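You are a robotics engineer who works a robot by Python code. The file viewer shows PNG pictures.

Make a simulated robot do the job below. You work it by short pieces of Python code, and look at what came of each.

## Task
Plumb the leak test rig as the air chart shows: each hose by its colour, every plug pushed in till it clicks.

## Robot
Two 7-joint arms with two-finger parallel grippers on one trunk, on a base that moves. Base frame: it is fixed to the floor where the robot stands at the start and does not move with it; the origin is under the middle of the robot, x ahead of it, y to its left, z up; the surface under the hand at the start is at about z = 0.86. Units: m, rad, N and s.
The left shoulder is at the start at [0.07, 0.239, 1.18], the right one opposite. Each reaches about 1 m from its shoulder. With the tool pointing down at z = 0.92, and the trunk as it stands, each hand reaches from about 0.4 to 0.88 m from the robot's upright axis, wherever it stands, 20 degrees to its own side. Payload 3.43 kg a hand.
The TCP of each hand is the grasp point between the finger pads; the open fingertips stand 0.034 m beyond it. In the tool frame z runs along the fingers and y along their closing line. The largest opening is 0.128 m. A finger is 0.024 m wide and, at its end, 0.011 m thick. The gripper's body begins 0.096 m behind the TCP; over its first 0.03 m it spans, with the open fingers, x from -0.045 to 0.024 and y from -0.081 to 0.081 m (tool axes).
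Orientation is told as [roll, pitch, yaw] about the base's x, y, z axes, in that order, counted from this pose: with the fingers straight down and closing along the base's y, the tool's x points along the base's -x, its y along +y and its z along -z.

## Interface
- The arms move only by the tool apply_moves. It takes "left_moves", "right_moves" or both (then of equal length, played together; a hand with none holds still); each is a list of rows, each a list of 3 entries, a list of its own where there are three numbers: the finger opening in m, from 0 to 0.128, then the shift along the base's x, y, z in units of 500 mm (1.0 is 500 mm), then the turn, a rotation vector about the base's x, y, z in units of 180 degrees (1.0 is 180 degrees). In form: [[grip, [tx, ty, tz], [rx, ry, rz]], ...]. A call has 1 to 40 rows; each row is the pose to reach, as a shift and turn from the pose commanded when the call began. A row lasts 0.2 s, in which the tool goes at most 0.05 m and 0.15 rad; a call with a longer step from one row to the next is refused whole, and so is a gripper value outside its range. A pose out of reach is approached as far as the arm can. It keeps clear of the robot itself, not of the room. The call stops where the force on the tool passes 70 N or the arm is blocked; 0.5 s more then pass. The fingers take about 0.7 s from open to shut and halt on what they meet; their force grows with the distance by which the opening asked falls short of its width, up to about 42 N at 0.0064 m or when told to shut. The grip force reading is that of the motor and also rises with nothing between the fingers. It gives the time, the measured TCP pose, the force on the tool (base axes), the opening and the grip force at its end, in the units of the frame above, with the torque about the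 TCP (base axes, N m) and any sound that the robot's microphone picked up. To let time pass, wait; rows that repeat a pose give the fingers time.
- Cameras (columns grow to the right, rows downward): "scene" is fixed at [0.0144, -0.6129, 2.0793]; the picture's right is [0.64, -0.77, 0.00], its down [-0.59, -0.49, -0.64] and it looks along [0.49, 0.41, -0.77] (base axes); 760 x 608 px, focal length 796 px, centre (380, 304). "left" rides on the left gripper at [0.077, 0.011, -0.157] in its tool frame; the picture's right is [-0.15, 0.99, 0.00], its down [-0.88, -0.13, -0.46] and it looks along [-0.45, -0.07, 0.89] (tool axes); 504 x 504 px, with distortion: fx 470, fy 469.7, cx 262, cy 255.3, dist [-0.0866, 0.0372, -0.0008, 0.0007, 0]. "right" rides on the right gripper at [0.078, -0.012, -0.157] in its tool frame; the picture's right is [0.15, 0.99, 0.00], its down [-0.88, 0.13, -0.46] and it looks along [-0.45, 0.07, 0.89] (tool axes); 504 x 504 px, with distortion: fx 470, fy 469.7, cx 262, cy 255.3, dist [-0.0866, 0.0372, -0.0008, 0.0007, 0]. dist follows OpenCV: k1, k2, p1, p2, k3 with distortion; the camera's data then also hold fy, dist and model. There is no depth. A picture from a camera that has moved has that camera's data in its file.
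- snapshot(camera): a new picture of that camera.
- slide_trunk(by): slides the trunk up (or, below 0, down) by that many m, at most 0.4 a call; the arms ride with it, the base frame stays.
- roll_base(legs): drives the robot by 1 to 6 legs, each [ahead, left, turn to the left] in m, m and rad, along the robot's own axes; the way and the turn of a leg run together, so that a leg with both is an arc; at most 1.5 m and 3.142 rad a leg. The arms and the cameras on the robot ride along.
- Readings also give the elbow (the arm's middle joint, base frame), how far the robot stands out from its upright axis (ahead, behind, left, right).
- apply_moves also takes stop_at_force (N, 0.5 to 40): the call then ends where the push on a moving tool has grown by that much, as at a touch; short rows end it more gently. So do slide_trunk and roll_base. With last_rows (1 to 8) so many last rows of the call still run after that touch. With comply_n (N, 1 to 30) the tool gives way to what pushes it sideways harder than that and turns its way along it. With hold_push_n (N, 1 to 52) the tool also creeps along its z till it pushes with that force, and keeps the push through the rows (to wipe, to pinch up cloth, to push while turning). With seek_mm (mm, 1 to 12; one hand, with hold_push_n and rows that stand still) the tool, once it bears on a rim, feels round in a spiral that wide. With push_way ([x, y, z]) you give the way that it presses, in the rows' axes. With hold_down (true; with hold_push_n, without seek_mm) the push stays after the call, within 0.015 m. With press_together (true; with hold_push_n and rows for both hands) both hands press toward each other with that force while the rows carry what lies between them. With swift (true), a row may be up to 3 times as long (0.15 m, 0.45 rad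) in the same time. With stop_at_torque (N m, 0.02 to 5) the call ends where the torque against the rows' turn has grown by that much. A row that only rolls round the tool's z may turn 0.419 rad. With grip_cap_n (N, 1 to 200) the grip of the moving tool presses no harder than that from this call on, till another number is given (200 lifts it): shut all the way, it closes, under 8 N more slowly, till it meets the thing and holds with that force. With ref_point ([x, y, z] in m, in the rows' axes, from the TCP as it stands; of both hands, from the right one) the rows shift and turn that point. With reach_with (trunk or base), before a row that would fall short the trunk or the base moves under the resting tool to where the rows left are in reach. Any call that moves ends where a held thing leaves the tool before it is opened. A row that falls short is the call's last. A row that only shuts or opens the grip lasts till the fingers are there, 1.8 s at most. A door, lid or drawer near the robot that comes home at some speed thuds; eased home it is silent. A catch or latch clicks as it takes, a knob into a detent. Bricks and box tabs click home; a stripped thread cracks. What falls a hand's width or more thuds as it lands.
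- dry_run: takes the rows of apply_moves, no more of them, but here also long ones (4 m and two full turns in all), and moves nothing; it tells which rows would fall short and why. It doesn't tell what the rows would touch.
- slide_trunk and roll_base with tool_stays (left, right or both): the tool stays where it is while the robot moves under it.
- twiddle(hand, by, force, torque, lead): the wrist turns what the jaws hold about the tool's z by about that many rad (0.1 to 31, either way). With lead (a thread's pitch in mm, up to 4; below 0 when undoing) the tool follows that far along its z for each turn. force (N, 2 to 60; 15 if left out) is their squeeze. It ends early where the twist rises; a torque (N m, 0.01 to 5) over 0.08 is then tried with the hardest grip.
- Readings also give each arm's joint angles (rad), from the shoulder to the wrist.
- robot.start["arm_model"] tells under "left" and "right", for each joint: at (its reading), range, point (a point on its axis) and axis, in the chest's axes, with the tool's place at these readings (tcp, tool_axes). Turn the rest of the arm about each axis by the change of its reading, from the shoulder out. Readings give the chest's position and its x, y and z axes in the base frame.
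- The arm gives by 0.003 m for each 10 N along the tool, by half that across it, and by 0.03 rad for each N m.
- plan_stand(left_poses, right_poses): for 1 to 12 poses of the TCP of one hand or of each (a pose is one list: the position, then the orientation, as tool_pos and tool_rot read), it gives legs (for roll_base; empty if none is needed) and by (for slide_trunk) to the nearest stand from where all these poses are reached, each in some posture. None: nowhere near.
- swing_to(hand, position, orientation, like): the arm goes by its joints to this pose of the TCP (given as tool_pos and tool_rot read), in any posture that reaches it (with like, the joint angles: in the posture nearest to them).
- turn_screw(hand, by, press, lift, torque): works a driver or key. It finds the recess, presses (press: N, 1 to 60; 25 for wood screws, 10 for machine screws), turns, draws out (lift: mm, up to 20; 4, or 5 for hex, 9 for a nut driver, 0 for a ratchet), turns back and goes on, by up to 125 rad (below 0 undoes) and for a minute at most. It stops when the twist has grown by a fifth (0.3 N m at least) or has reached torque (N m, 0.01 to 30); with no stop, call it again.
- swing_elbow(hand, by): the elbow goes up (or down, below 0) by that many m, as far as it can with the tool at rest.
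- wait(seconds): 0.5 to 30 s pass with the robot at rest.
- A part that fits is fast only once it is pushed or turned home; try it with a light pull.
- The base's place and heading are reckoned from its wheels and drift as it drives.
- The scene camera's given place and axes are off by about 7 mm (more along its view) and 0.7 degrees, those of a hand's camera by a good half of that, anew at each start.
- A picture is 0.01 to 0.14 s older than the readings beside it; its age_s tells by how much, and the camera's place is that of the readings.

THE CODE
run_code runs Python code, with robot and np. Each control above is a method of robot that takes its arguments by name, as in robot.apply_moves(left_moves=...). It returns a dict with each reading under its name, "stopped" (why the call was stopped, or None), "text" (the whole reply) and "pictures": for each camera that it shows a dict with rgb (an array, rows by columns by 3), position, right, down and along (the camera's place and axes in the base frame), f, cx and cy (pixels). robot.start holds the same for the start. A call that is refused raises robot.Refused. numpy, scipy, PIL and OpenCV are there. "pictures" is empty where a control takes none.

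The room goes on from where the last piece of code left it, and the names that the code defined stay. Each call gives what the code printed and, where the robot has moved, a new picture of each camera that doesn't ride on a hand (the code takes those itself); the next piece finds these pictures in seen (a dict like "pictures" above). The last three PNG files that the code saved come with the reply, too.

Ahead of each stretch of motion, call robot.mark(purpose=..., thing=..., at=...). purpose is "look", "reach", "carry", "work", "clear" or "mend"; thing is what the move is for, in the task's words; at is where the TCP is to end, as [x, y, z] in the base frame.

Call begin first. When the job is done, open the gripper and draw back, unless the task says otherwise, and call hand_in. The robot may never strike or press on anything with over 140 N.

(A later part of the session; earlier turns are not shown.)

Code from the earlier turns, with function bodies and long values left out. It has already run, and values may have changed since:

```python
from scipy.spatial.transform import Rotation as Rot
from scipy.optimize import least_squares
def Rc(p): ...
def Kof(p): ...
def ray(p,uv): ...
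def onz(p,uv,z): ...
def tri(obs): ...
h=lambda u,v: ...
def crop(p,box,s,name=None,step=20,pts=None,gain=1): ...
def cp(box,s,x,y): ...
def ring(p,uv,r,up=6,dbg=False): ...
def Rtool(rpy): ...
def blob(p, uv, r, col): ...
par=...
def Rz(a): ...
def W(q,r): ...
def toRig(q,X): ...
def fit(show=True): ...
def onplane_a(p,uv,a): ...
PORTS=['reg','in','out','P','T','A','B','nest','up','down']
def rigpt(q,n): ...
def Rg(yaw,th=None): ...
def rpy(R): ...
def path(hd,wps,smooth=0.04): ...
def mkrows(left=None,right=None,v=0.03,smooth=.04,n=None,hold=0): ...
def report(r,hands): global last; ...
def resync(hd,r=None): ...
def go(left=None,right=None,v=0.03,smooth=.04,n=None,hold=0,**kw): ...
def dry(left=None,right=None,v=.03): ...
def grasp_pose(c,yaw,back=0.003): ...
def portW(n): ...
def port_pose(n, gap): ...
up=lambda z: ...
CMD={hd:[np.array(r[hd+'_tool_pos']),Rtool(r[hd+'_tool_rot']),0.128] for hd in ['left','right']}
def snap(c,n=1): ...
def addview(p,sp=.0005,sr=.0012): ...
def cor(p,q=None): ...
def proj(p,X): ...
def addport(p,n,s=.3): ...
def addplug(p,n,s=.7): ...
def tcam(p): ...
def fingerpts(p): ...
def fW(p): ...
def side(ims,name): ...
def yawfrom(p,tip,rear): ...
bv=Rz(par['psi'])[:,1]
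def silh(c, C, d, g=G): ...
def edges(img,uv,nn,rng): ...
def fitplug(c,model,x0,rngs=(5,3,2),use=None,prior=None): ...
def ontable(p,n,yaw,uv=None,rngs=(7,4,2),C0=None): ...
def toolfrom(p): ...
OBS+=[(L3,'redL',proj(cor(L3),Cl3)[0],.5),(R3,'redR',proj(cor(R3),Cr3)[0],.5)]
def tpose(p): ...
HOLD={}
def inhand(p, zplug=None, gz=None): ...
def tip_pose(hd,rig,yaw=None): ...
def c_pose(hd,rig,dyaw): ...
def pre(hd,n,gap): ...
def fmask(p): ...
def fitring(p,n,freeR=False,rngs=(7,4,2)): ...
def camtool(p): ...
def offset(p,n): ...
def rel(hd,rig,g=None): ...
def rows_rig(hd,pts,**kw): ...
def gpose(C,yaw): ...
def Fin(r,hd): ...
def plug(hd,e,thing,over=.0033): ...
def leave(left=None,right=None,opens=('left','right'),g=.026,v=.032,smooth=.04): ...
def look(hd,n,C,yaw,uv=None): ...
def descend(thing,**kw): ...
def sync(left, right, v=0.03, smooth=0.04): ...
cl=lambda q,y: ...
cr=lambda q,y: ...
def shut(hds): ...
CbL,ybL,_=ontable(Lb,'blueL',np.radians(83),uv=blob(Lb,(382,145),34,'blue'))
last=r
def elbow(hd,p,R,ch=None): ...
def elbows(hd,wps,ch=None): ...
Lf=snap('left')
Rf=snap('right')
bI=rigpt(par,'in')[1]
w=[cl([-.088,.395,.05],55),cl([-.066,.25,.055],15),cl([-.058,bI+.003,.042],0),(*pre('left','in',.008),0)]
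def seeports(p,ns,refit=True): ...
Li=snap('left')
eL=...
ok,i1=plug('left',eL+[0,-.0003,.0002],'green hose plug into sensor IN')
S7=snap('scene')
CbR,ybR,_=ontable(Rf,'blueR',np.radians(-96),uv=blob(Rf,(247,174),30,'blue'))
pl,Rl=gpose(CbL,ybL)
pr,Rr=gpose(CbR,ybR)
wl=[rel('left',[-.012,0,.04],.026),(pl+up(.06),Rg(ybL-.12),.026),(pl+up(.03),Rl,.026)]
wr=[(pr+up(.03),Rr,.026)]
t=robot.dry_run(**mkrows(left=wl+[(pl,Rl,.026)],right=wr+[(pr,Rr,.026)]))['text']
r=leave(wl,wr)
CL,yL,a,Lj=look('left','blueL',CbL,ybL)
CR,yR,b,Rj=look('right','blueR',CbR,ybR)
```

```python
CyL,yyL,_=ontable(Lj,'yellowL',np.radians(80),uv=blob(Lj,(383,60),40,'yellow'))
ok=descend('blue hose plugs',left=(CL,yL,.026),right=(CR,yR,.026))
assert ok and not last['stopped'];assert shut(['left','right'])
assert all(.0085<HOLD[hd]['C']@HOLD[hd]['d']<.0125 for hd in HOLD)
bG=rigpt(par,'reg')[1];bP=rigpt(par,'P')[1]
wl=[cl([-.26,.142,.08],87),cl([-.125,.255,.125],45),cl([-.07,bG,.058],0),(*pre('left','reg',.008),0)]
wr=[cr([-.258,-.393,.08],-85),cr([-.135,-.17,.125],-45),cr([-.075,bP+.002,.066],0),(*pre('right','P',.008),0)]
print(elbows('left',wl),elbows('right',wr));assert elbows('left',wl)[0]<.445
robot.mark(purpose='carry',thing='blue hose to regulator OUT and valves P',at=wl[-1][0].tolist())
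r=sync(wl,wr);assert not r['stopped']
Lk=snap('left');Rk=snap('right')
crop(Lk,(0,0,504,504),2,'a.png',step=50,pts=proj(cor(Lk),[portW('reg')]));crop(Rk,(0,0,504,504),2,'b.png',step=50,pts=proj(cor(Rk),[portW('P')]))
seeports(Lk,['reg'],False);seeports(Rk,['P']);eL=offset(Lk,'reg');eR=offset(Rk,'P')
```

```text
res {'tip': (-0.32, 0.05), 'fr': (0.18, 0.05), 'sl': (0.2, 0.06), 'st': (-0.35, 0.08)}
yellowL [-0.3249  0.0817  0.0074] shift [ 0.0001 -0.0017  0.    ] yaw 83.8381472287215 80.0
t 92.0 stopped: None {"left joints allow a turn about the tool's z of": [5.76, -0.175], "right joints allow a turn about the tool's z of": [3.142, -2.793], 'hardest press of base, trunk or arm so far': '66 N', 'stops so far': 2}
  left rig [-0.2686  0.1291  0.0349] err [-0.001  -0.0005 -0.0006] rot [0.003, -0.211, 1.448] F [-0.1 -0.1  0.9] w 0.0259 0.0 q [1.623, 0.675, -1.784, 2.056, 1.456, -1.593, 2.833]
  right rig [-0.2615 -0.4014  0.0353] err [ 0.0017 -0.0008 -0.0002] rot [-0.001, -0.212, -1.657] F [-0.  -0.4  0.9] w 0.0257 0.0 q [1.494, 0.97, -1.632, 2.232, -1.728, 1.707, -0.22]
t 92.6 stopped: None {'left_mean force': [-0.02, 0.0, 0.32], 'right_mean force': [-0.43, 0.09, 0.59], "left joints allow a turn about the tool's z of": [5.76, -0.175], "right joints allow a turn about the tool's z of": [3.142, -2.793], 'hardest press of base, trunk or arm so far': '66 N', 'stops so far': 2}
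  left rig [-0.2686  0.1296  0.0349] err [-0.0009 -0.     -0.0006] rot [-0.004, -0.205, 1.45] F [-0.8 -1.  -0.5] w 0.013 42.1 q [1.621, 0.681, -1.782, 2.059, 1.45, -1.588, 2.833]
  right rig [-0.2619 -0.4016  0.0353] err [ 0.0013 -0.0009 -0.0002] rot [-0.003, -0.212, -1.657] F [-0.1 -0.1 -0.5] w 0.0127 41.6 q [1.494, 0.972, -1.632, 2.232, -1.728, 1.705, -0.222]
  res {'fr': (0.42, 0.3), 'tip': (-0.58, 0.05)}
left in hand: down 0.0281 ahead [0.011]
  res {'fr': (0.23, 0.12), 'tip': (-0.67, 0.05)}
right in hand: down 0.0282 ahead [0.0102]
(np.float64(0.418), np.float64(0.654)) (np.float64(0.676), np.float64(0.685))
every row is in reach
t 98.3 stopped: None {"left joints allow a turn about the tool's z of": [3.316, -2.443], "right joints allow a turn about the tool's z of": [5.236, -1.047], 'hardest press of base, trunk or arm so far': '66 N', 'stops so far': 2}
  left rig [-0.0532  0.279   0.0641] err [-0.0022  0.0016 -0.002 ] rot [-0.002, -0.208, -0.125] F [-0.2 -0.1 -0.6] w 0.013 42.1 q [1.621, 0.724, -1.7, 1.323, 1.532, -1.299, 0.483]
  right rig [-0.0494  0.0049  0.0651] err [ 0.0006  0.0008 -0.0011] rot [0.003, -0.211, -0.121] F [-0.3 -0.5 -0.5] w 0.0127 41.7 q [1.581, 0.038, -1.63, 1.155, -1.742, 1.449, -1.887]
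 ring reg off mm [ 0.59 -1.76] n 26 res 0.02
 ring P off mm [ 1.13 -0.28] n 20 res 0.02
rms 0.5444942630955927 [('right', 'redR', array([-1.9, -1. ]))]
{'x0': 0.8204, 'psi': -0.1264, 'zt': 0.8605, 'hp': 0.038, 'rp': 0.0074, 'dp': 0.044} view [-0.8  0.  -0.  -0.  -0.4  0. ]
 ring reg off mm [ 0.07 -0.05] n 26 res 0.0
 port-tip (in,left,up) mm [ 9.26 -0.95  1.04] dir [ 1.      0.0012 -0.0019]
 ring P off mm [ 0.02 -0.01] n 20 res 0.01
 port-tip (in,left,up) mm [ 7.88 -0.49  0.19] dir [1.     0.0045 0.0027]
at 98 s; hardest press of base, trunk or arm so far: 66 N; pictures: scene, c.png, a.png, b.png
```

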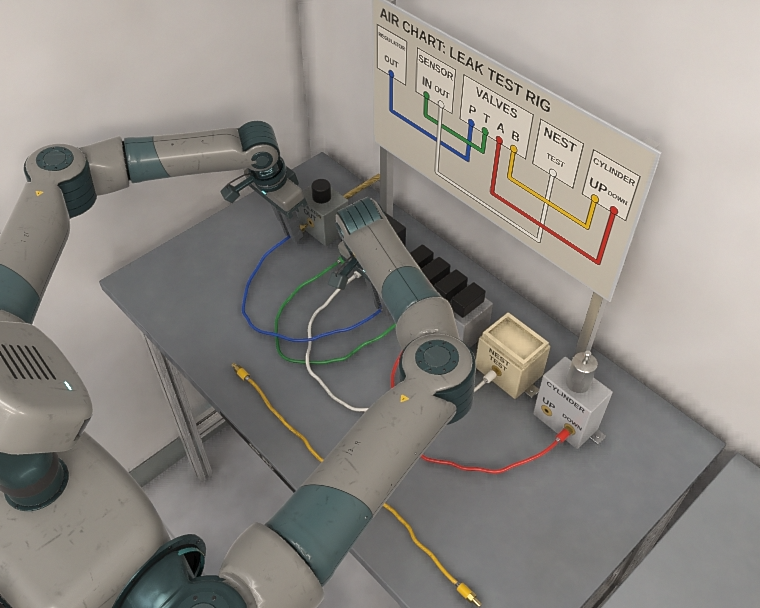

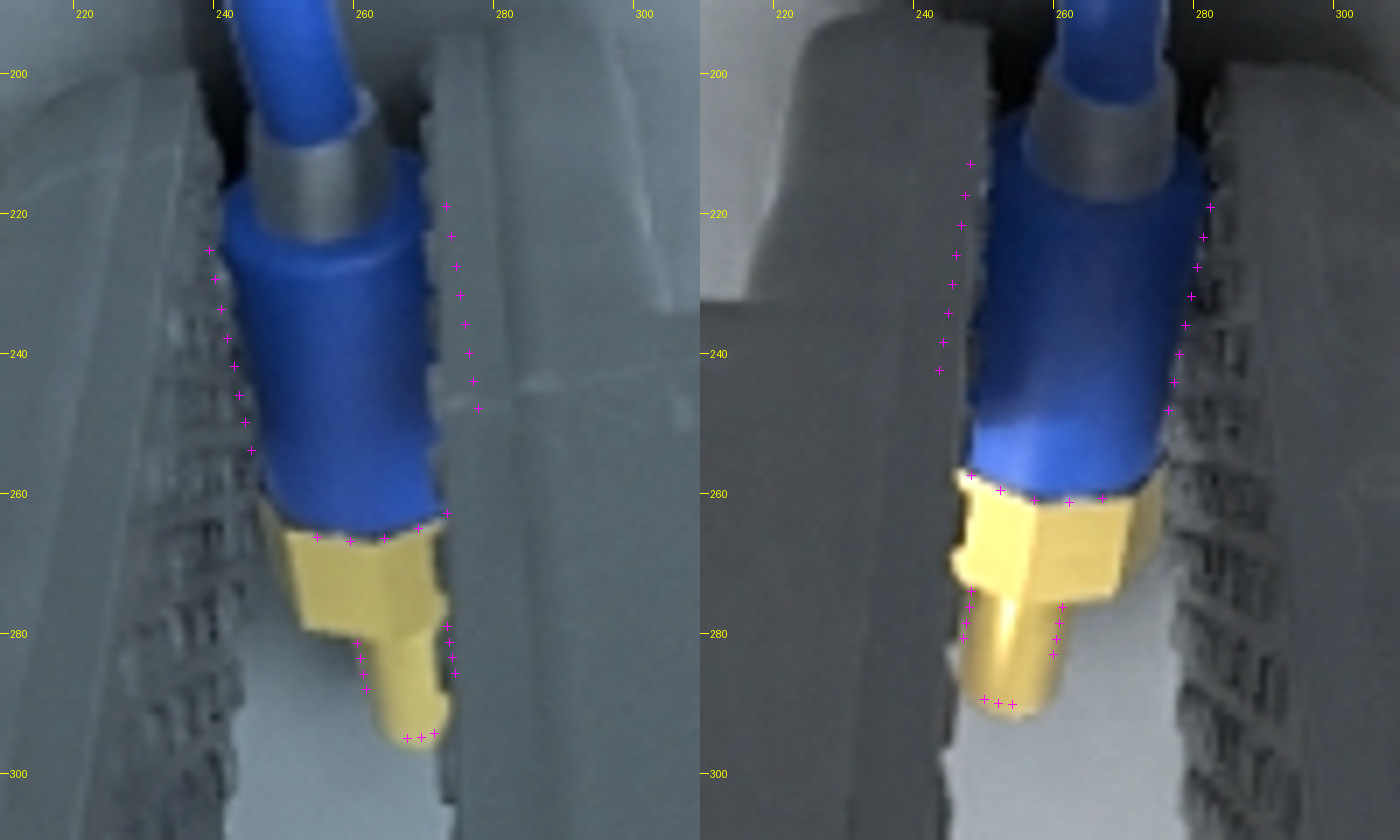

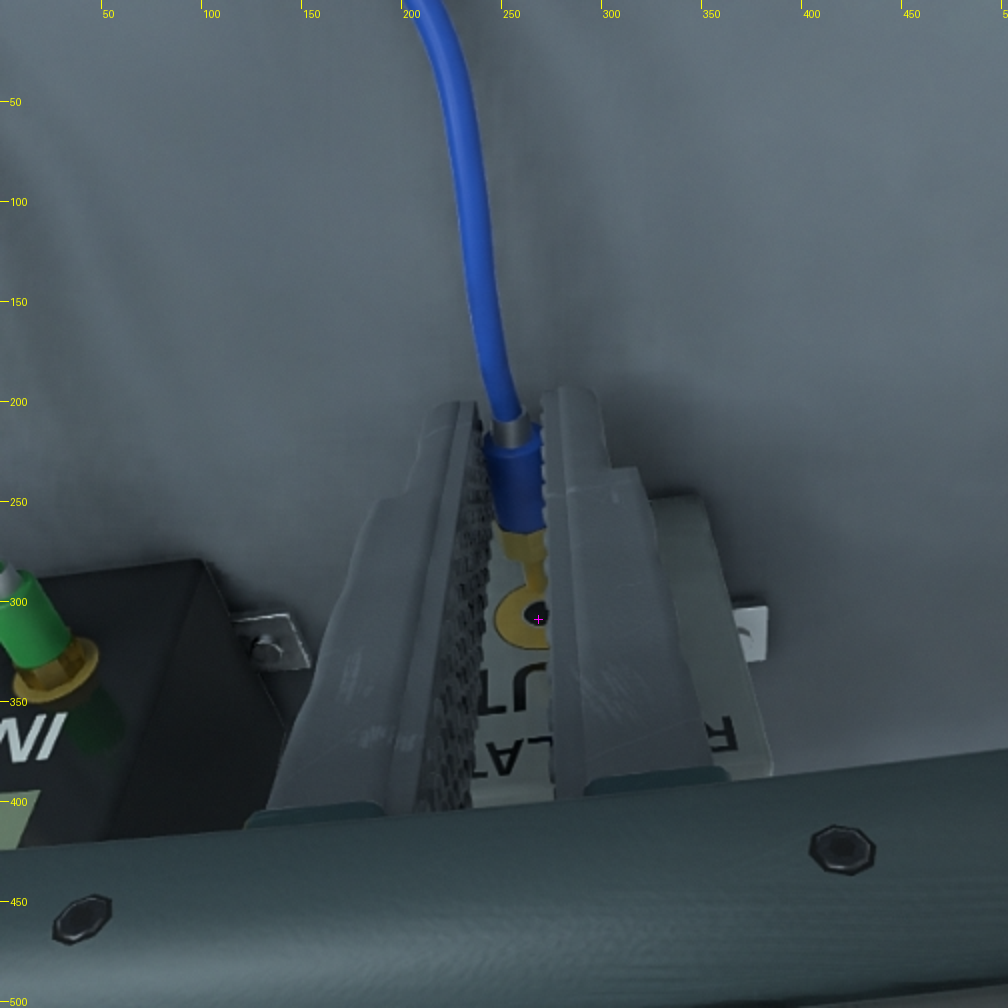

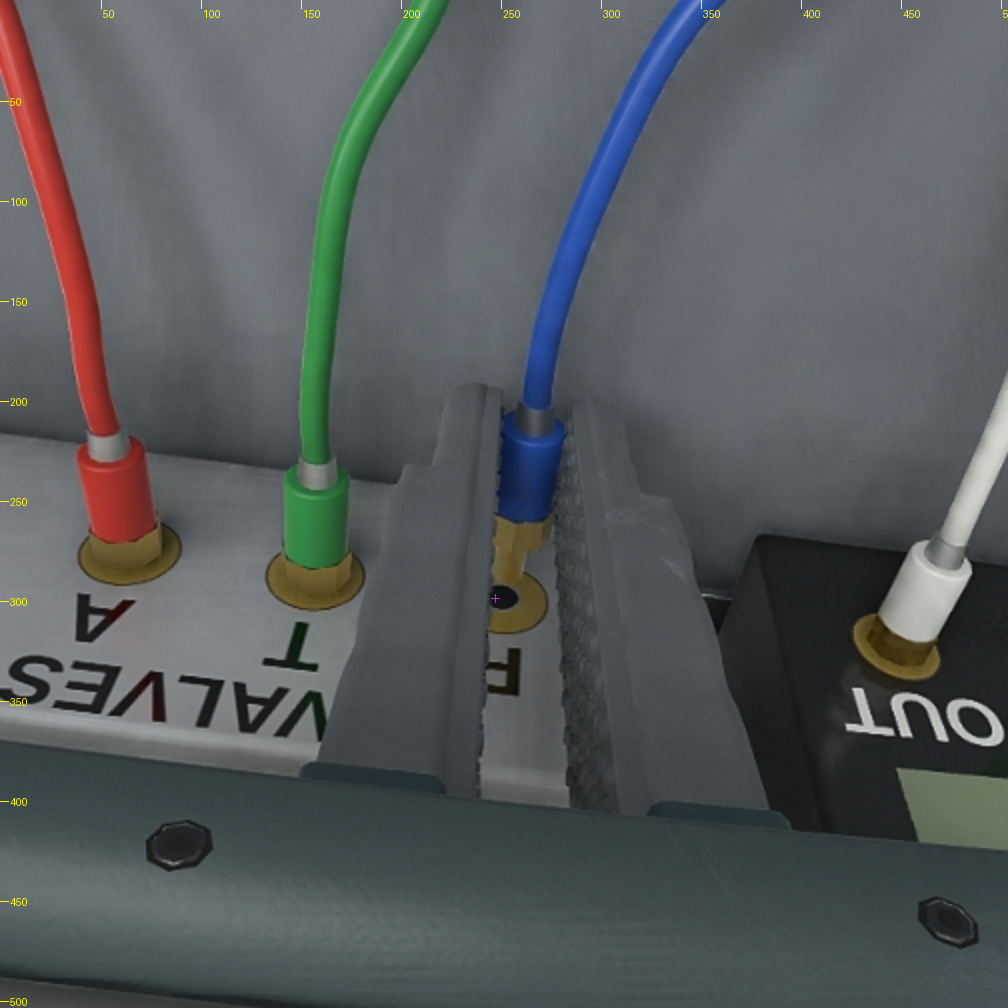

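```python
ok,i1=plug('left',eL,'blue hose plug into regulator OUT');i2=[]
if ok: ok,i2=plug('right',eR,'blue hose plug into valves P')
side(i1+i2,'a.png')
CyR,yyR,im=ontable(Rj,'yellowR',np.radians(-96),uv=blob(Rj,(138,268),30,'yellow'));im.save('b.png')
pl,Rl=gpose(CyL,yyL);pr,Rr=gpose(CyR,yyR)
wl=[rel('left',[-.012,0,.04],.026),(pl+up(.06),Rg(yyL-.12),.026),(pl+up(.03),Rl,.026)]
wr=[rel('right',[-.012,0,.045],.026),(pr+up(.065),Rg(yyR+.12),.026),(pr+up(.03),Rr,.026)]
print(elbows('left',wl),elbows('right',wr));print(robot.dry_run(**mkrows(left=wl+[(pl,Rl,.026)],right=wr+[(pr,Rr,.026)]))['text'])
AM=robot.start['arm_model']
def fk(hd,q):
    m=AM[hd];R=np.eye(3);t=np.zeros(3);el=None
    for i in range(7):
        a=np.array(m['axis'][i]);p=np.array(m['point'][i]);Ri=Rot.from_rotvec(a/np.linalg.norm(a)*(q[i]-m['at'][i])).as_matrix()
        if i==3: el=R@p+t
        t=t+R@(p-Ri@p);R=R@Ri
    C=np.array(last['chest axes']).T;c=np.array(last['chest position'])
    return c+C@(R@np.array(m['tcp'])+t),C@R@np.array(m['tool_axes']).T,c+C@el
def ik(hd,p,R,q0):
    def f(q):
        a,b,e=fk(hd,q);return np.r_[a-p,Rot.from_matrix(b@R.T).as_rotvec()*.3,(e[2]-1.185)*.1]
    return least_squares(f,q0).x
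q0=[1.62,.68,-1.78,2.06,1.45,-1.59,2.83]
print(ik('left',*gpose(CL,yL),q0),ik('left',pl,Rl,q0))
```

```text
t 100.8 stopped: None {"left joints allow a turn about the tool's z of": [3.316, -2.618], 'heard': 'snap', 'hardest press of base, trunk or arm so far': '66 N', 'stops so far': 2}
  left rig [-0.0311  0.2788  0.0668] err [-0.0063  0.0029 -0.0003] rot [-0.001, -0.189, -0.124] F [-12.5   1.   -0.2] w 0.013 42.4 q [1.611, 0.654, -1.684, 1.187, 1.555, -1.323, 0.415]
t 101.8 stopped: None {"left joints allow a turn about the tool's z of": [3.316, -2.443], 'hardest press of base, trunk or arm so far': '66 N', 'stops so far': 2}
  left rig [-0.0315  0.2782  0.0671] err [ 0.0015  0.0012 -0.    ] rot [-0.001, -0.207, -0.125] F [ 4.5  3.2 -2.1] w 0.013 42.4 q [1.613, 0.675, -1.684, 1.229, 1.538, -1.309, 0.442]
blue hose plug into regulator OUT HOLDS
t 104.2 stopped: None {"right joints allow a turn about the tool's z of": [5.061, -0.873], 'heard': 'snap', 'hardest press of base, trunk or arm so far': '66 N', 'stops so far': 2}
  right rig [-0.0283  0.0036  0.0673] err [-0.0032  0.0004  0.0009] rot [0.001, -0.198, -0.121] F [-12.5  -1.5   1.4] w 0.0127 42.4 q [1.578, 0.007, -1.625, 1.037, -1.724, 1.445, -1.976]
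t 105.2 stopped: None {"right joints allow a turn about the tool's z of": [5.061, -1.047], 'hardest press of base, trunk or arm so far': '66 N', 'stops so far': 2}
  right rig [-0.0272  0.004   0.0657] err [ 0.0062 -0.0003 -0.0007] rot [0.007, -0.218, -0.121] F [8.  2.8 1. ] w 0.0127 42.2 q [1.581, 0.023, -1.628, 1.079, -1.74, 1.433, -1.946]
blue hose plug into valves P HOLDS
  res {'tip': (-0.43, 0.24), 'fr': (0.2, 0.22), 'sl': (-0.0, 0.14), 'st': (0.55, 0.32)}
yellowR [-0.3229 -0.476   0.0074] shift [ 0.0003 -0.0016  0.    ] yaw -96.56319455809638 -96.00000000000001
(np.float64(0.414), np.float64(0.667)) (np.float64(0.737), np.float64(0.695))
left hand would fall short: row 23 (row 23: joint 3, 7 at its end (1 is at the shoulder); short by 0.009 m and 0.0 rad; another posture of the arm reaches the last pose; with reach_with the robot looks for a place from which the rows are in reach)
[ 1.6267  0.6697 -1.7757  2.0478  1.4635 -1.6005  2.8287] [ 1.6235  0.5708 -1.7767  2.2061  1.4896 -1.6135  3.1003]
at 105 s; hardest press of base, trunk or arm so far: 66 N; pictures: scene, a.png, b.png
```

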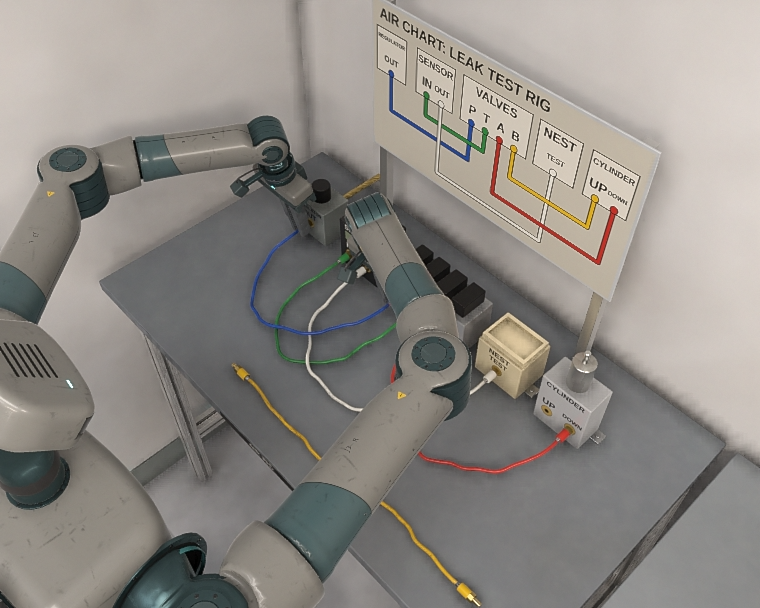

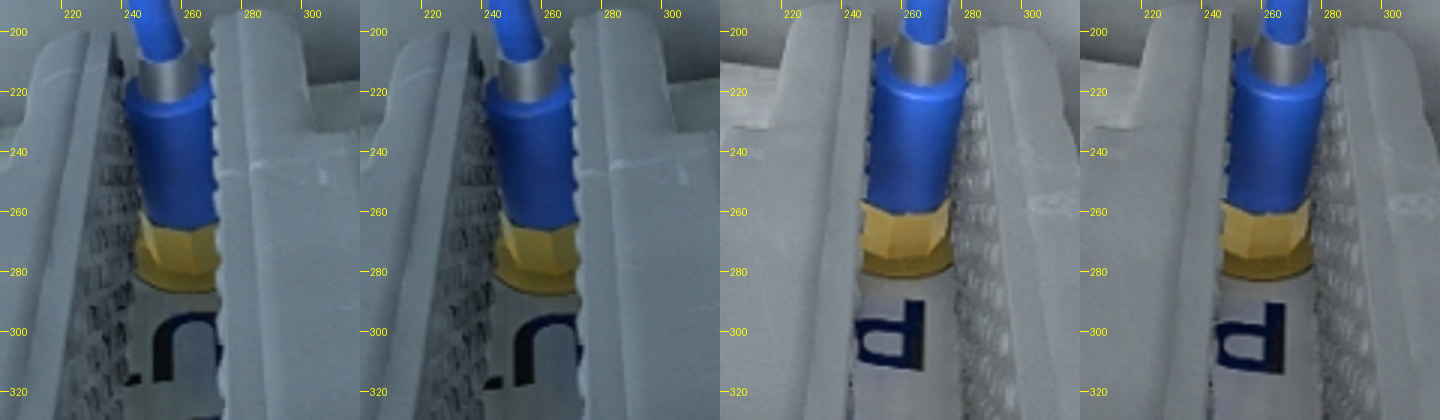

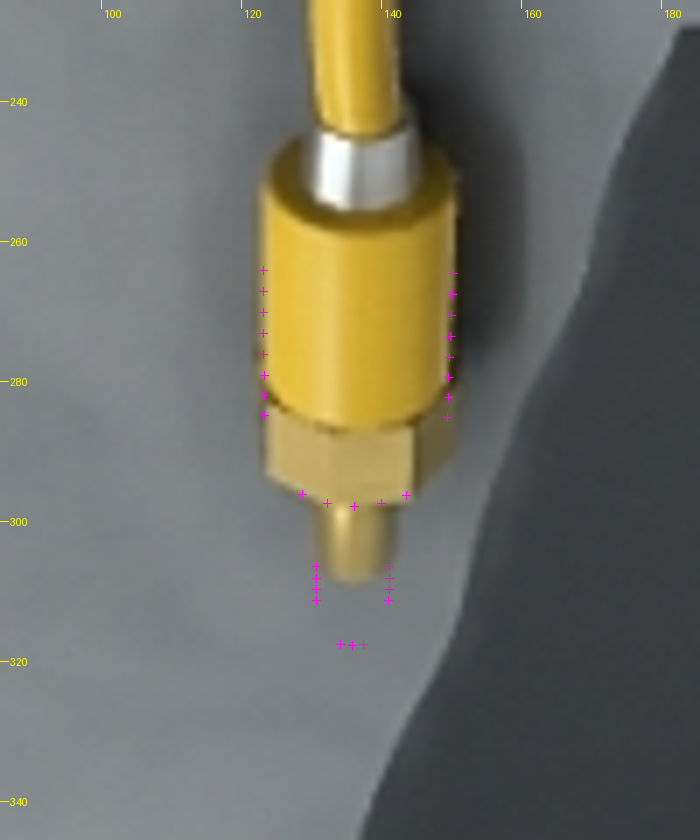

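```python
CyR,yyR,im=ontable(Rj,'yellowR',np.radians(-96.5),C0=W(par,[-.3229,-.4675,.0074]),rngs=(3,2,2));im.save('c.png')
pl,Rl=gpose(CyL,yyL);pr,Rr=gpose(CyR,yyR)
for sft in ([-.05,-.06,0],[-.055,-.07,0],[-.06,-.07,0]):
    ch=np.array(last['chest position'])+sft
    print(sft,ik('left',pl-sft,Rl,q0)[6],elbow('left',*pre('left','B',-.017),ch),elbow('right',pr,Rr,ch))
sft=np.array([-.055,-.07,0]);assert ik('left',pl-sft,Rl,q0)[6]<2.84
wl=[rel('left',[-.012,0,.04],.026),rel('left',[-.04,-.01,.06],.026)];wr=[rel('right',[-.012,0,.04],.026),rel('right',[-.04,-.015,.06],.026)]
robot.mark(purpose='clear',thing='blue hose plugs',at=wl[-1][0].tolist())
r=leave(wl,wr,v=.02,smooth=.02);assert not r['stopped']
robot.mark(purpose='reach',thing='yellow hose plugs',at=pl.tolist())
r=robot.roll_base(legs=[sft.tolist()])
for hd in CMD: CMD[hd][0]=CMD[hd][0]+sft
report(r,['left','right']);print(r['robot x, y, heading']);assert not r['stopped']
Ll=snap('left');Rl_=snap('right')
for p in (Ll,Rl_): print(toolfrom(p)[0]-CMD[p['cam']][0],rpy(toolfrom(p)[1])-rpy(CMD[p['cam']][1]))
crop(Ll,(0,0,504,400),2,'a.png',step=50,pts=proj(cor(Ll),[portW(n) for n in PORTS[:4]]));crop(Rl_,(0,0,504,400),2,'b.png',step=50,pts=proj(cor(Rl_),[portW(n) for n in PORTS[2:8]]))
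```

```text
res {'tip': (-0.3, 0.05), 'fr': (0.11, 0.14), 'sl': (0.01, 0.06), 'st': (-0.07, 0.35)}
yellowR [-0.323  -0.4676  0.0074] shift [-0.0001 -0.      0.    ] yaw -96.49985509103779 -96.5
[-0.05, -0.06, 0] 2.8602360647352763 (np.float64(0.08189911093248235), np.float64(0.7113325275779946)) (np.float64(-0.7382020337288542), np.float64(0.38708273353613853))
[-0.055, -0.07, 0] 2.8289252163792287 (np.float64(0.07636790599414472), np.float64(0.7126093525861972)) (np.float64(-0.7393311355910346), np.float64(0.39173928583470163))
[-0.06, -0.07, 0] 2.816487719542019 (np.float64(0.07049538650353829), np.float64(0.7173215813508516)) (np.float64(-0.7385342917458033), np.float64(0.396703229119669))
t 107.5 stopped: None {"left joints allow a turn about the tool's z of": [3.491, -2.443], "right joints allow a turn about the tool's z of": [4.887, -1.047], 'hardest press of base, trunk or arm so far': '66 N', 'stops so far': 2}
  left rig [-0.0736  0.2668  0.1265] err [-0.0008  0.0001 -0.0006] rot [-0.001, -0.209, -0.124] F [ 0.4 -0.3  0.2] w 0.026 0.0 q [1.693, 0.759, -1.646, 1.426, 1.546, -1.41, 0.55]
  right rig [-0.0704 -0.0104  0.1261] err [ 0.003   0.0007 -0.0003] rot [0.001, -0.212, -0.127] F [ 0.2  0.  -1.1] w 0.0259 0.0 q [1.665, 0.098, -1.592, 1.292, -1.686, 1.531, -1.817]
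t 109.6 stopped: None {'hardest press of base, trunk or arm so far': '66 N', 'stops so far': 2}
  left rig [-0.1207  0.1882  0.1266] err [-0.0025 -0.0019 -0.0005] rot [-0.003, -0.204, -0.122] F [-0.1  1.  -0.2] w 0.026 0.0 q [1.693, 0.759, -1.644, 1.424, 1.548, -1.412, 0.546]
  right rig [-0.1196 -0.0907  0.1274] err [-0.0009 -0.0028  0.001 ] rot [-0.001, -0.211, -0.124] F [ 0.3  0.2 -0.8] w 0.0259 0.1 q [1.665, 0.098, -1.592, 1.292, -1.686, 1.531, -1.819]
[-0.0137, -0.1219, -0.002]
[-0.0004 -0.0021 -0.0011] [-0.0018  0.0027  0.0041]
[-0.0004 -0.0011  0.0004] [-0.0009 -0.0018  0.0023]
at 110 s; hardest press of base, trunk or arm so far: 66 N; pictures: scene, c.png, a.png, b.png
```

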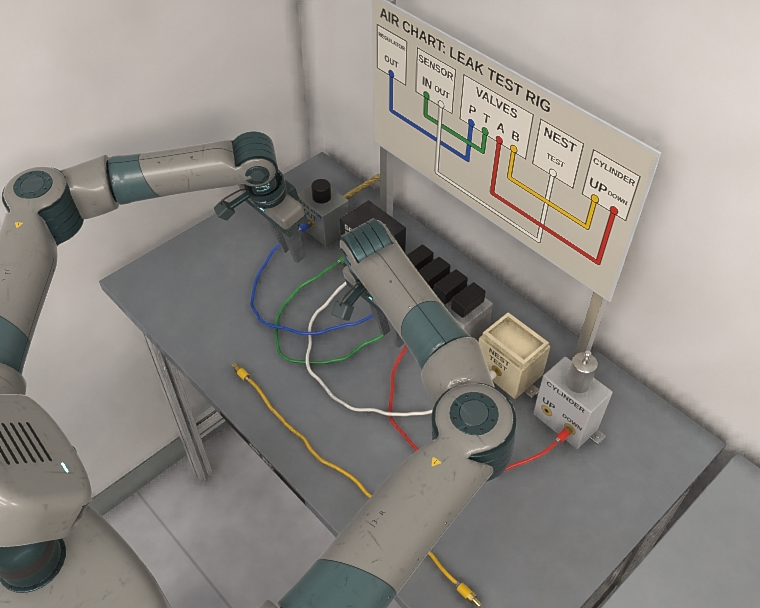

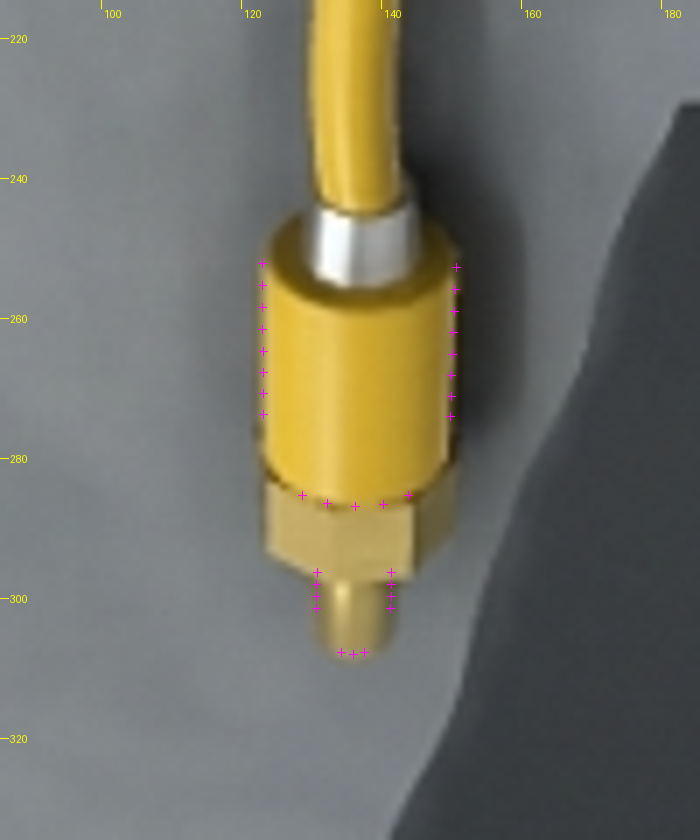

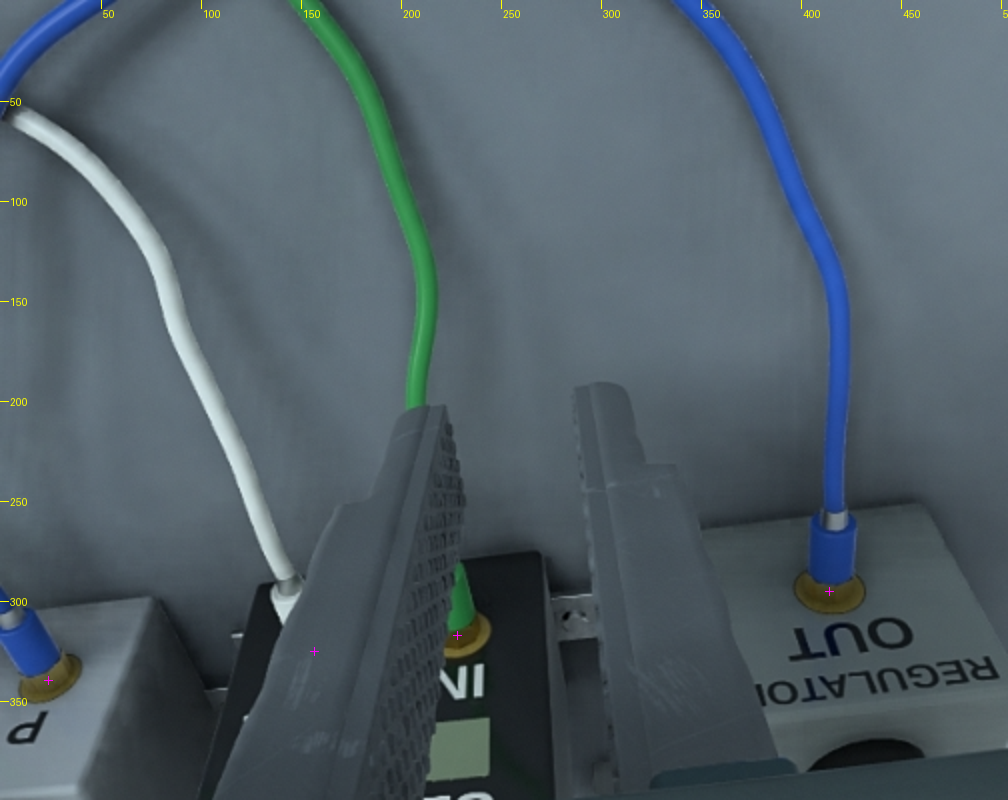

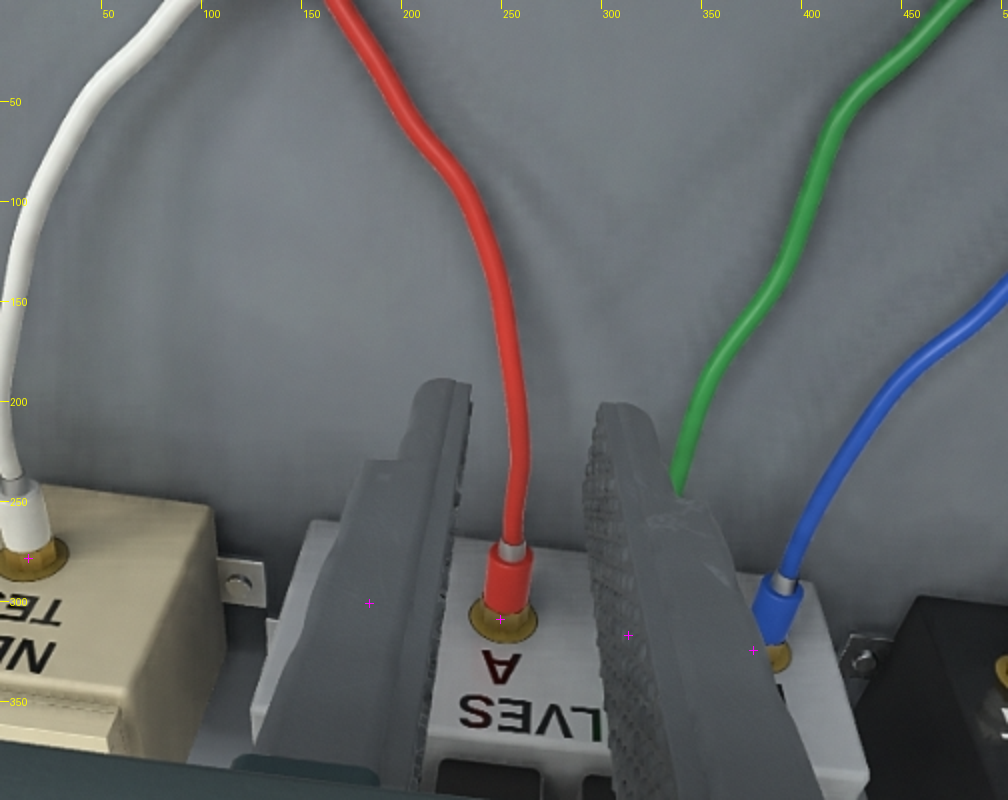

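```python
CMD['left'][0]+=[-.0012,-.0016,-.0004];CMD['right'][0]+=[.0003,-.0016,0]
wl=[(pl+up(.06),Rg(yyL-.12),.026),(pl+up(.03),Rg(yyL-.01),.026)]
wr=[(pr+up(.065),Rg(yyR+.12),.026),(pr+up(.03),Rr,.026)]
print(elbows('left',wl),elbows('right',wr));t=robot.dry_run(**mkrows(left=wl+[(pl,Rl,.026)],right=wr+[(pr,Rr,.026)]))['text'];print(t);assert 'every row' in t
robot.mark(purpose='reach',thing='yellow hose plugs',at=pl.tolist())
r=go(left=wl,right=wr,v=.032);assert not r['stopped']
def look2(hd,n,C,yaw):
    p=snap(hd);C2,y2,im=ontable(p,n,yaw,C0=C,rngs=(5,3,2)); err=toolfrom(p)[0]-CMD[hd][0]; print('  moved',C2-C,'cam err',err,'tool err',p['tp']-CMD[hd][0])
    return C2-err*[1,1,0]*.7,y2,im,p
CL,yL,a,Lm=look2('left','yellowL',CyL,yyL);CR,yR,b,Rm=look2('right','yellowR',CyR,yyR)
side([a,b],'a.png');side([crop(Lm,(0,0,504,400),1,step=50),crop(Rm,(0,0,504,400),1,step=50)],'b.png')
S8=snap('scene')
print([toRig(par,onz(cor(Rl_),h(*x),z)) for x,z in [((520,460),.895),((505,300),.885),((463,180),.875),((400,100),.868),((338,0),.864)]])
```

```text
(np.float64(0.344), np.float64(0.63)) (np.float64(0.74), np.float64(0.658))
every row is in reach
t 114.5 stopped: None {"left joints allow a turn about the tool's z of": [5.76, -0.175], "right joints allow a turn about the tool's z of": [3.142, -2.793], 'hardest press of base, trunk or arm so far': '66 N', 'stops so far': 2}
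  left rig [-0.3259  0.0714  0.0659] err [-0.0012 -0.0005  0.0004] rot [-0.004, -0.212, 1.452] F [-0.5  0.2 -0.4] w 0.026 0.0 q [1.655, 0.744, -1.726, 2.105, 1.499, -1.653, 2.808]
  right rig [-0.3237 -0.4577  0.0647] err [-0.0005  0.0002 -0.0008] rot [0.001, -0.211, -1.683] F [-0.8  0.3 -0.2] w 0.0259 0.0 q [1.607, 0.929, -1.67, 2.281, -1.625, 1.712, -0.106]
  res {'tip': (-0.36, 0.05), 'fr': (0.15, 0.05), 'sl': (0.1, 0.05), 'st': (-0.14, 0.1)}
yellowL [-0.3268  0.0814  0.0074] shift [-0.0018 -0.0001  0.    ] yaw 83.36609440836249 83.8381472287215
  moved [-0.0018 -0.0001  0.    ] cam err [ 0.0002 -0.0001  0.0006] tool err [-0.0012 -0.0005  0.0004]
  res {'tip': (-0.2, 0.05), 'fr': (0.2, 0.22), 'sl': (0.0, 0.07), 'st': (-0.05, 0.04)}
yellowR [-0.3227 -0.468   0.0074] shift [ 0.0002 -0.0005  0.    ] yaw -96.39078558799581 -96.49985509103779
  moved [ 0.0002 -0.0005  0.    ] cam err [-0.001   0.0013  0.0004] tool err [-0.0005  0.0002 -0.0008]
[array([-0.0641, -0.0861,  0.0345]), array([-0.1097, -0.097 ,  0.0245]), array([-0.1375, -0.1124,  0.0145]), array([-0.1536, -0.1312,  0.0075]), array([-0.1746, -0.1488,  0.0035])]
at 115 s; hardest press of base, trunk or arm so far: 66 N; pictures: scene, a.png, b.png
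```

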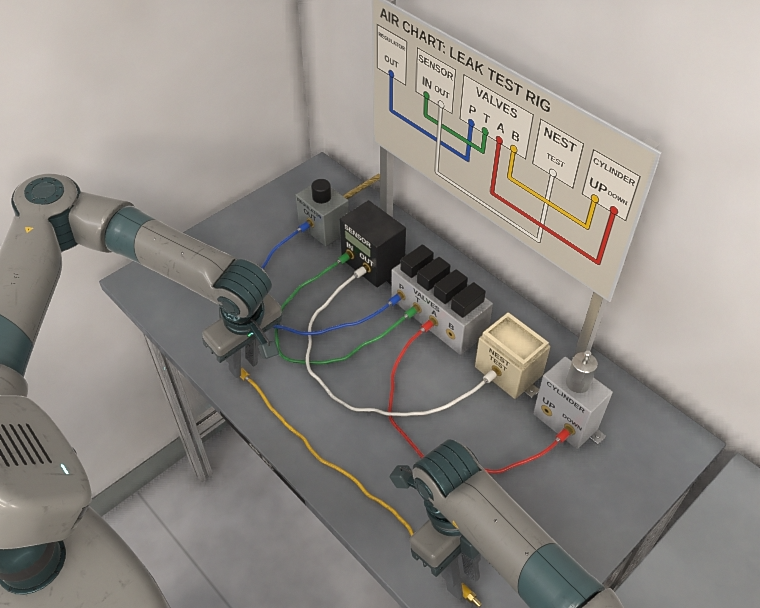

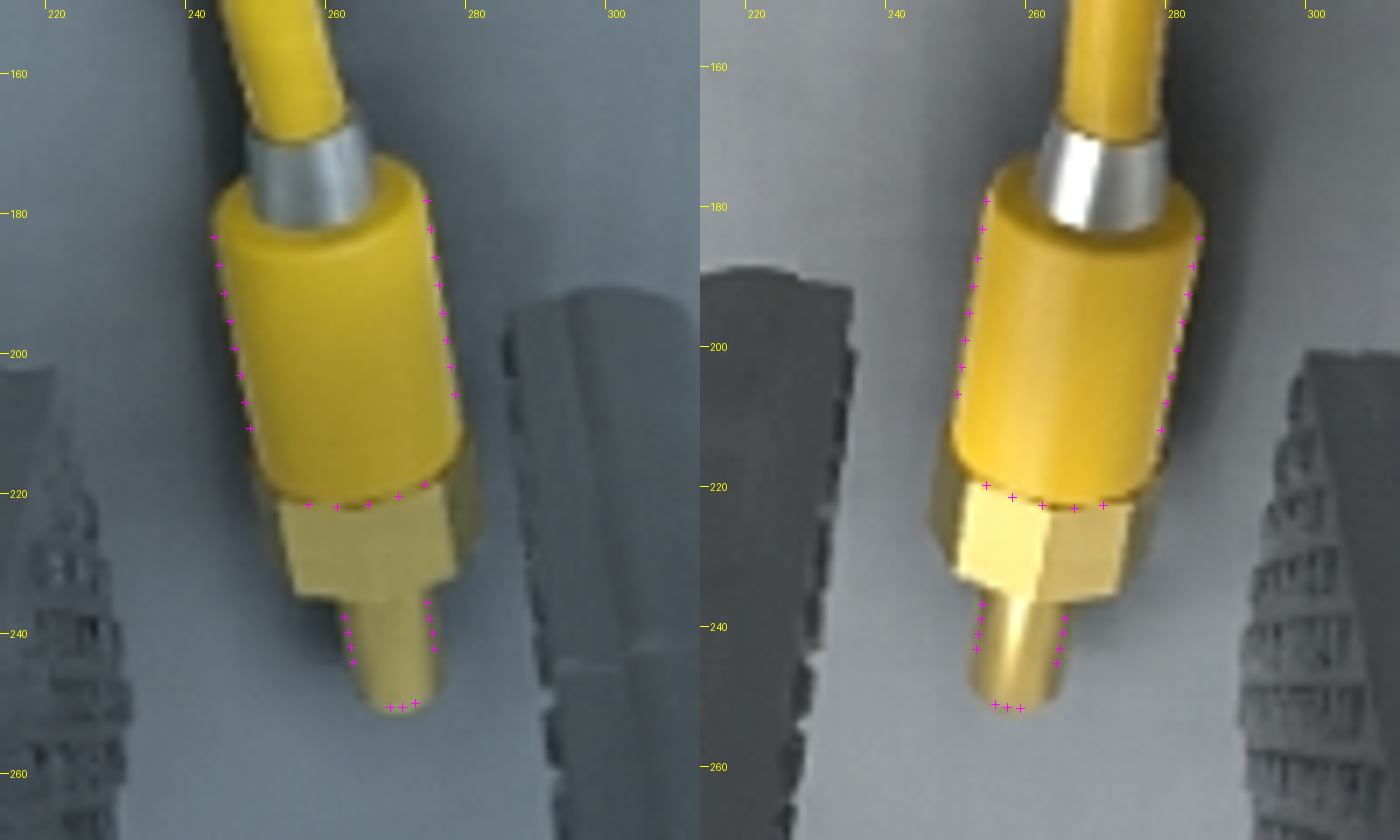

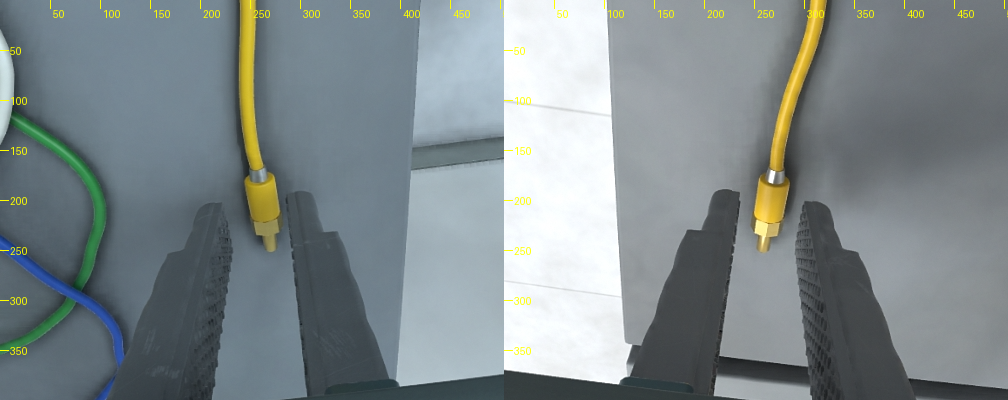

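```python
ok=descend('yellow hose plugs',left=(CL+bv*.0003,yL,.026),right=(CR,yR,.026))
assert ok and not last['stopped'];assert shut(['left','right'])
assert all(.0085<HOLD[hd]['C']@HOLD[hd]['d']<.0125 for hd in HOLD)
bB=rigpt(par,'B')[1];bU=rigpt(par,'up')[1]
wl=[cl([-.315,.075,.075],84),cl([-.16,-.02,.125],45),cl([-.074,bB,.064],0),(*pre('left','B',.008),0)]
wr=[cr([-.312,-.462,.075],-84),cr([-.16,-.43,.125],-45),cr([-.074,bU,.064],0),(*pre('right','up',.008),0)]
print(elbows('left',wl),elbows('right',wr))
robot.mark(purpose='carry',thing='yellow hose to valves B and cylinder UP',at=wl[-1][0].tolist())
r=sync(wl,wr);assert not r['stopped']
Ln=snap('left');Rn=snap('right')
crop(Ln,(0,0,504,504),2,'a.png',step=50,pts=proj(cor(Ln),[portW('B')]));crop(Rn,(0,0,504,504),2,'b.png',step=50,pts=proj(cor(Rn),[portW('up')]))
seeports(Ln,['B'],False);seeports(Rn,['up']);eL=offset(Ln,'B');eR=offset(Rn,'up')
```

```text
t 116.1 stopped: None {"left joints allow a turn about the tool's z of": [5.76, -0.175], "right joints allow a turn about the tool's z of": [3.142, -2.793], 'hardest press of base, trunk or arm so far': '66 N', 'stops so far': 2}
  left rig [-0.3287  0.0715  0.036 ] err [-0.0019 -0.0003  0.0005] rot [-0.002, -0.212, 1.458] F [-0.1 -0.3 -0.1] w 0.026 0.1 q [1.602, 0.742, -1.747, 2.101, 1.442, -1.625, 2.822]
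  right rig [-0.3216 -0.4584  0.0362] err [0.0005 0.0006 0.0007] rot [0.001, -0.211, -1.683] F [-0.1 -0.6  0.6] w 0.0259 0.0 q [1.552, 0.927, -1.695, 2.269, -1.696, 1.681, -0.11]
t 116.7 stopped: None {'left_mean force': [0.06, 0.15, 0.17], 'right_mean force': [-0.25, -0.08, -0.06], "left joints allow a turn about the tool's z of": [5.76, -0.175], "right joints allow a turn about the tool's z of": [3.142, -2.793], 'hardest press of base, trunk or arm so far': '66 N', 'stops so far': 2}
  left rig [-0.3266  0.0719  0.037 ] err [ 0.0002 -0.0002  0.0015] rot [0.0, -0.212, 1.459] F [ 0.3 -0.3  0.6] w 0.0126 41.5 q [1.602, 0.74, -1.745, 2.098, 1.443, -1.627, 2.82]
  right rig [-0.3213 -0.458   0.0361] err [0.0009 0.001  0.0006] rot [-0.001, -0.211, -1.683] F [ 0.2 -0.1 -0.3] w 0.0126 42.0 q [1.552, 0.927, -1.693, 2.267, -1.695, 1.681, -0.11]
  res {'fr': (0.2, 0.14), 'tip': (-0.4, 0.05)}
left in hand: down 0.0291 ahead [0.0093]
  res {'fr': (0.22, 0.19), 'tip': (-0.28, 0.05)}
right in hand: down 0.0288 ahead [0.0107]
(np.float64(0.326), np.float64(0.692)) (np.float64(0.74), np.float64(0.622))
every row is in reach
t 121.6 stopped: None {"left joints allow a turn about the tool's z of": [3.84, -2.094], "right joints allow a turn about the tool's z of": [5.236, -0.873], 'hardest press of base, trunk or arm so far': '66 N', 'stops so far': 2}
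  left rig [-0.0494 -0.1266  0.0669] err [-0.0002  0.0012 -0.0002] rot [0.001, -0.207, -0.122] F [-0.2  0.7  0.9] w 0.0126 42.3 q [1.583, 0.143, -1.632, 1.117, 1.445, -1.382, 0.867]
  right rig [-0.05   -0.3565  0.0661] err [ 0.0005  0.0005 -0.0006] rot [0.006, -0.214, -0.127] F [-0.3  0.5 -0.2] w 0.0126 41.9 q [1.573, 0.602, -1.609, 1.466, -1.745, 1.414, -2.131]
 ring B off mm [-1.04  0.48] n 17 res 0.01
 ring up off mm [-0.42 -2.15] n 20 res 0.1
rms 0.5394083964091092 [('right', 'redR', array([-1.9, -1. ]))]
{'x0': 0.8204, 'psi': -0.1266, 'zt': 0.8604, 'hp': 0.038, 'rp': 0.0074, 'dp': 0.044} view [ 0.2  1.2 -0.1 -0.5  0.1 -0. ]
 ring B off mm [-0.04  0.01] n 16 res 0.0
 port-tip (in,left,up) mm [ 7.   -0.68  1.11] dir [ 1.      0.0047 -0.0005]
 ring up off mm [-0.09 -0.06] n 19 res 0.02
 port-tip (in,left,up) mm [ 8.65 -0.   -0.27] dir [1.     0.001  0.0008]
at 122 s; hardest press of base, trunk or arm so far: 66 N; pictures: scene, c.png, a.png, b.png
```

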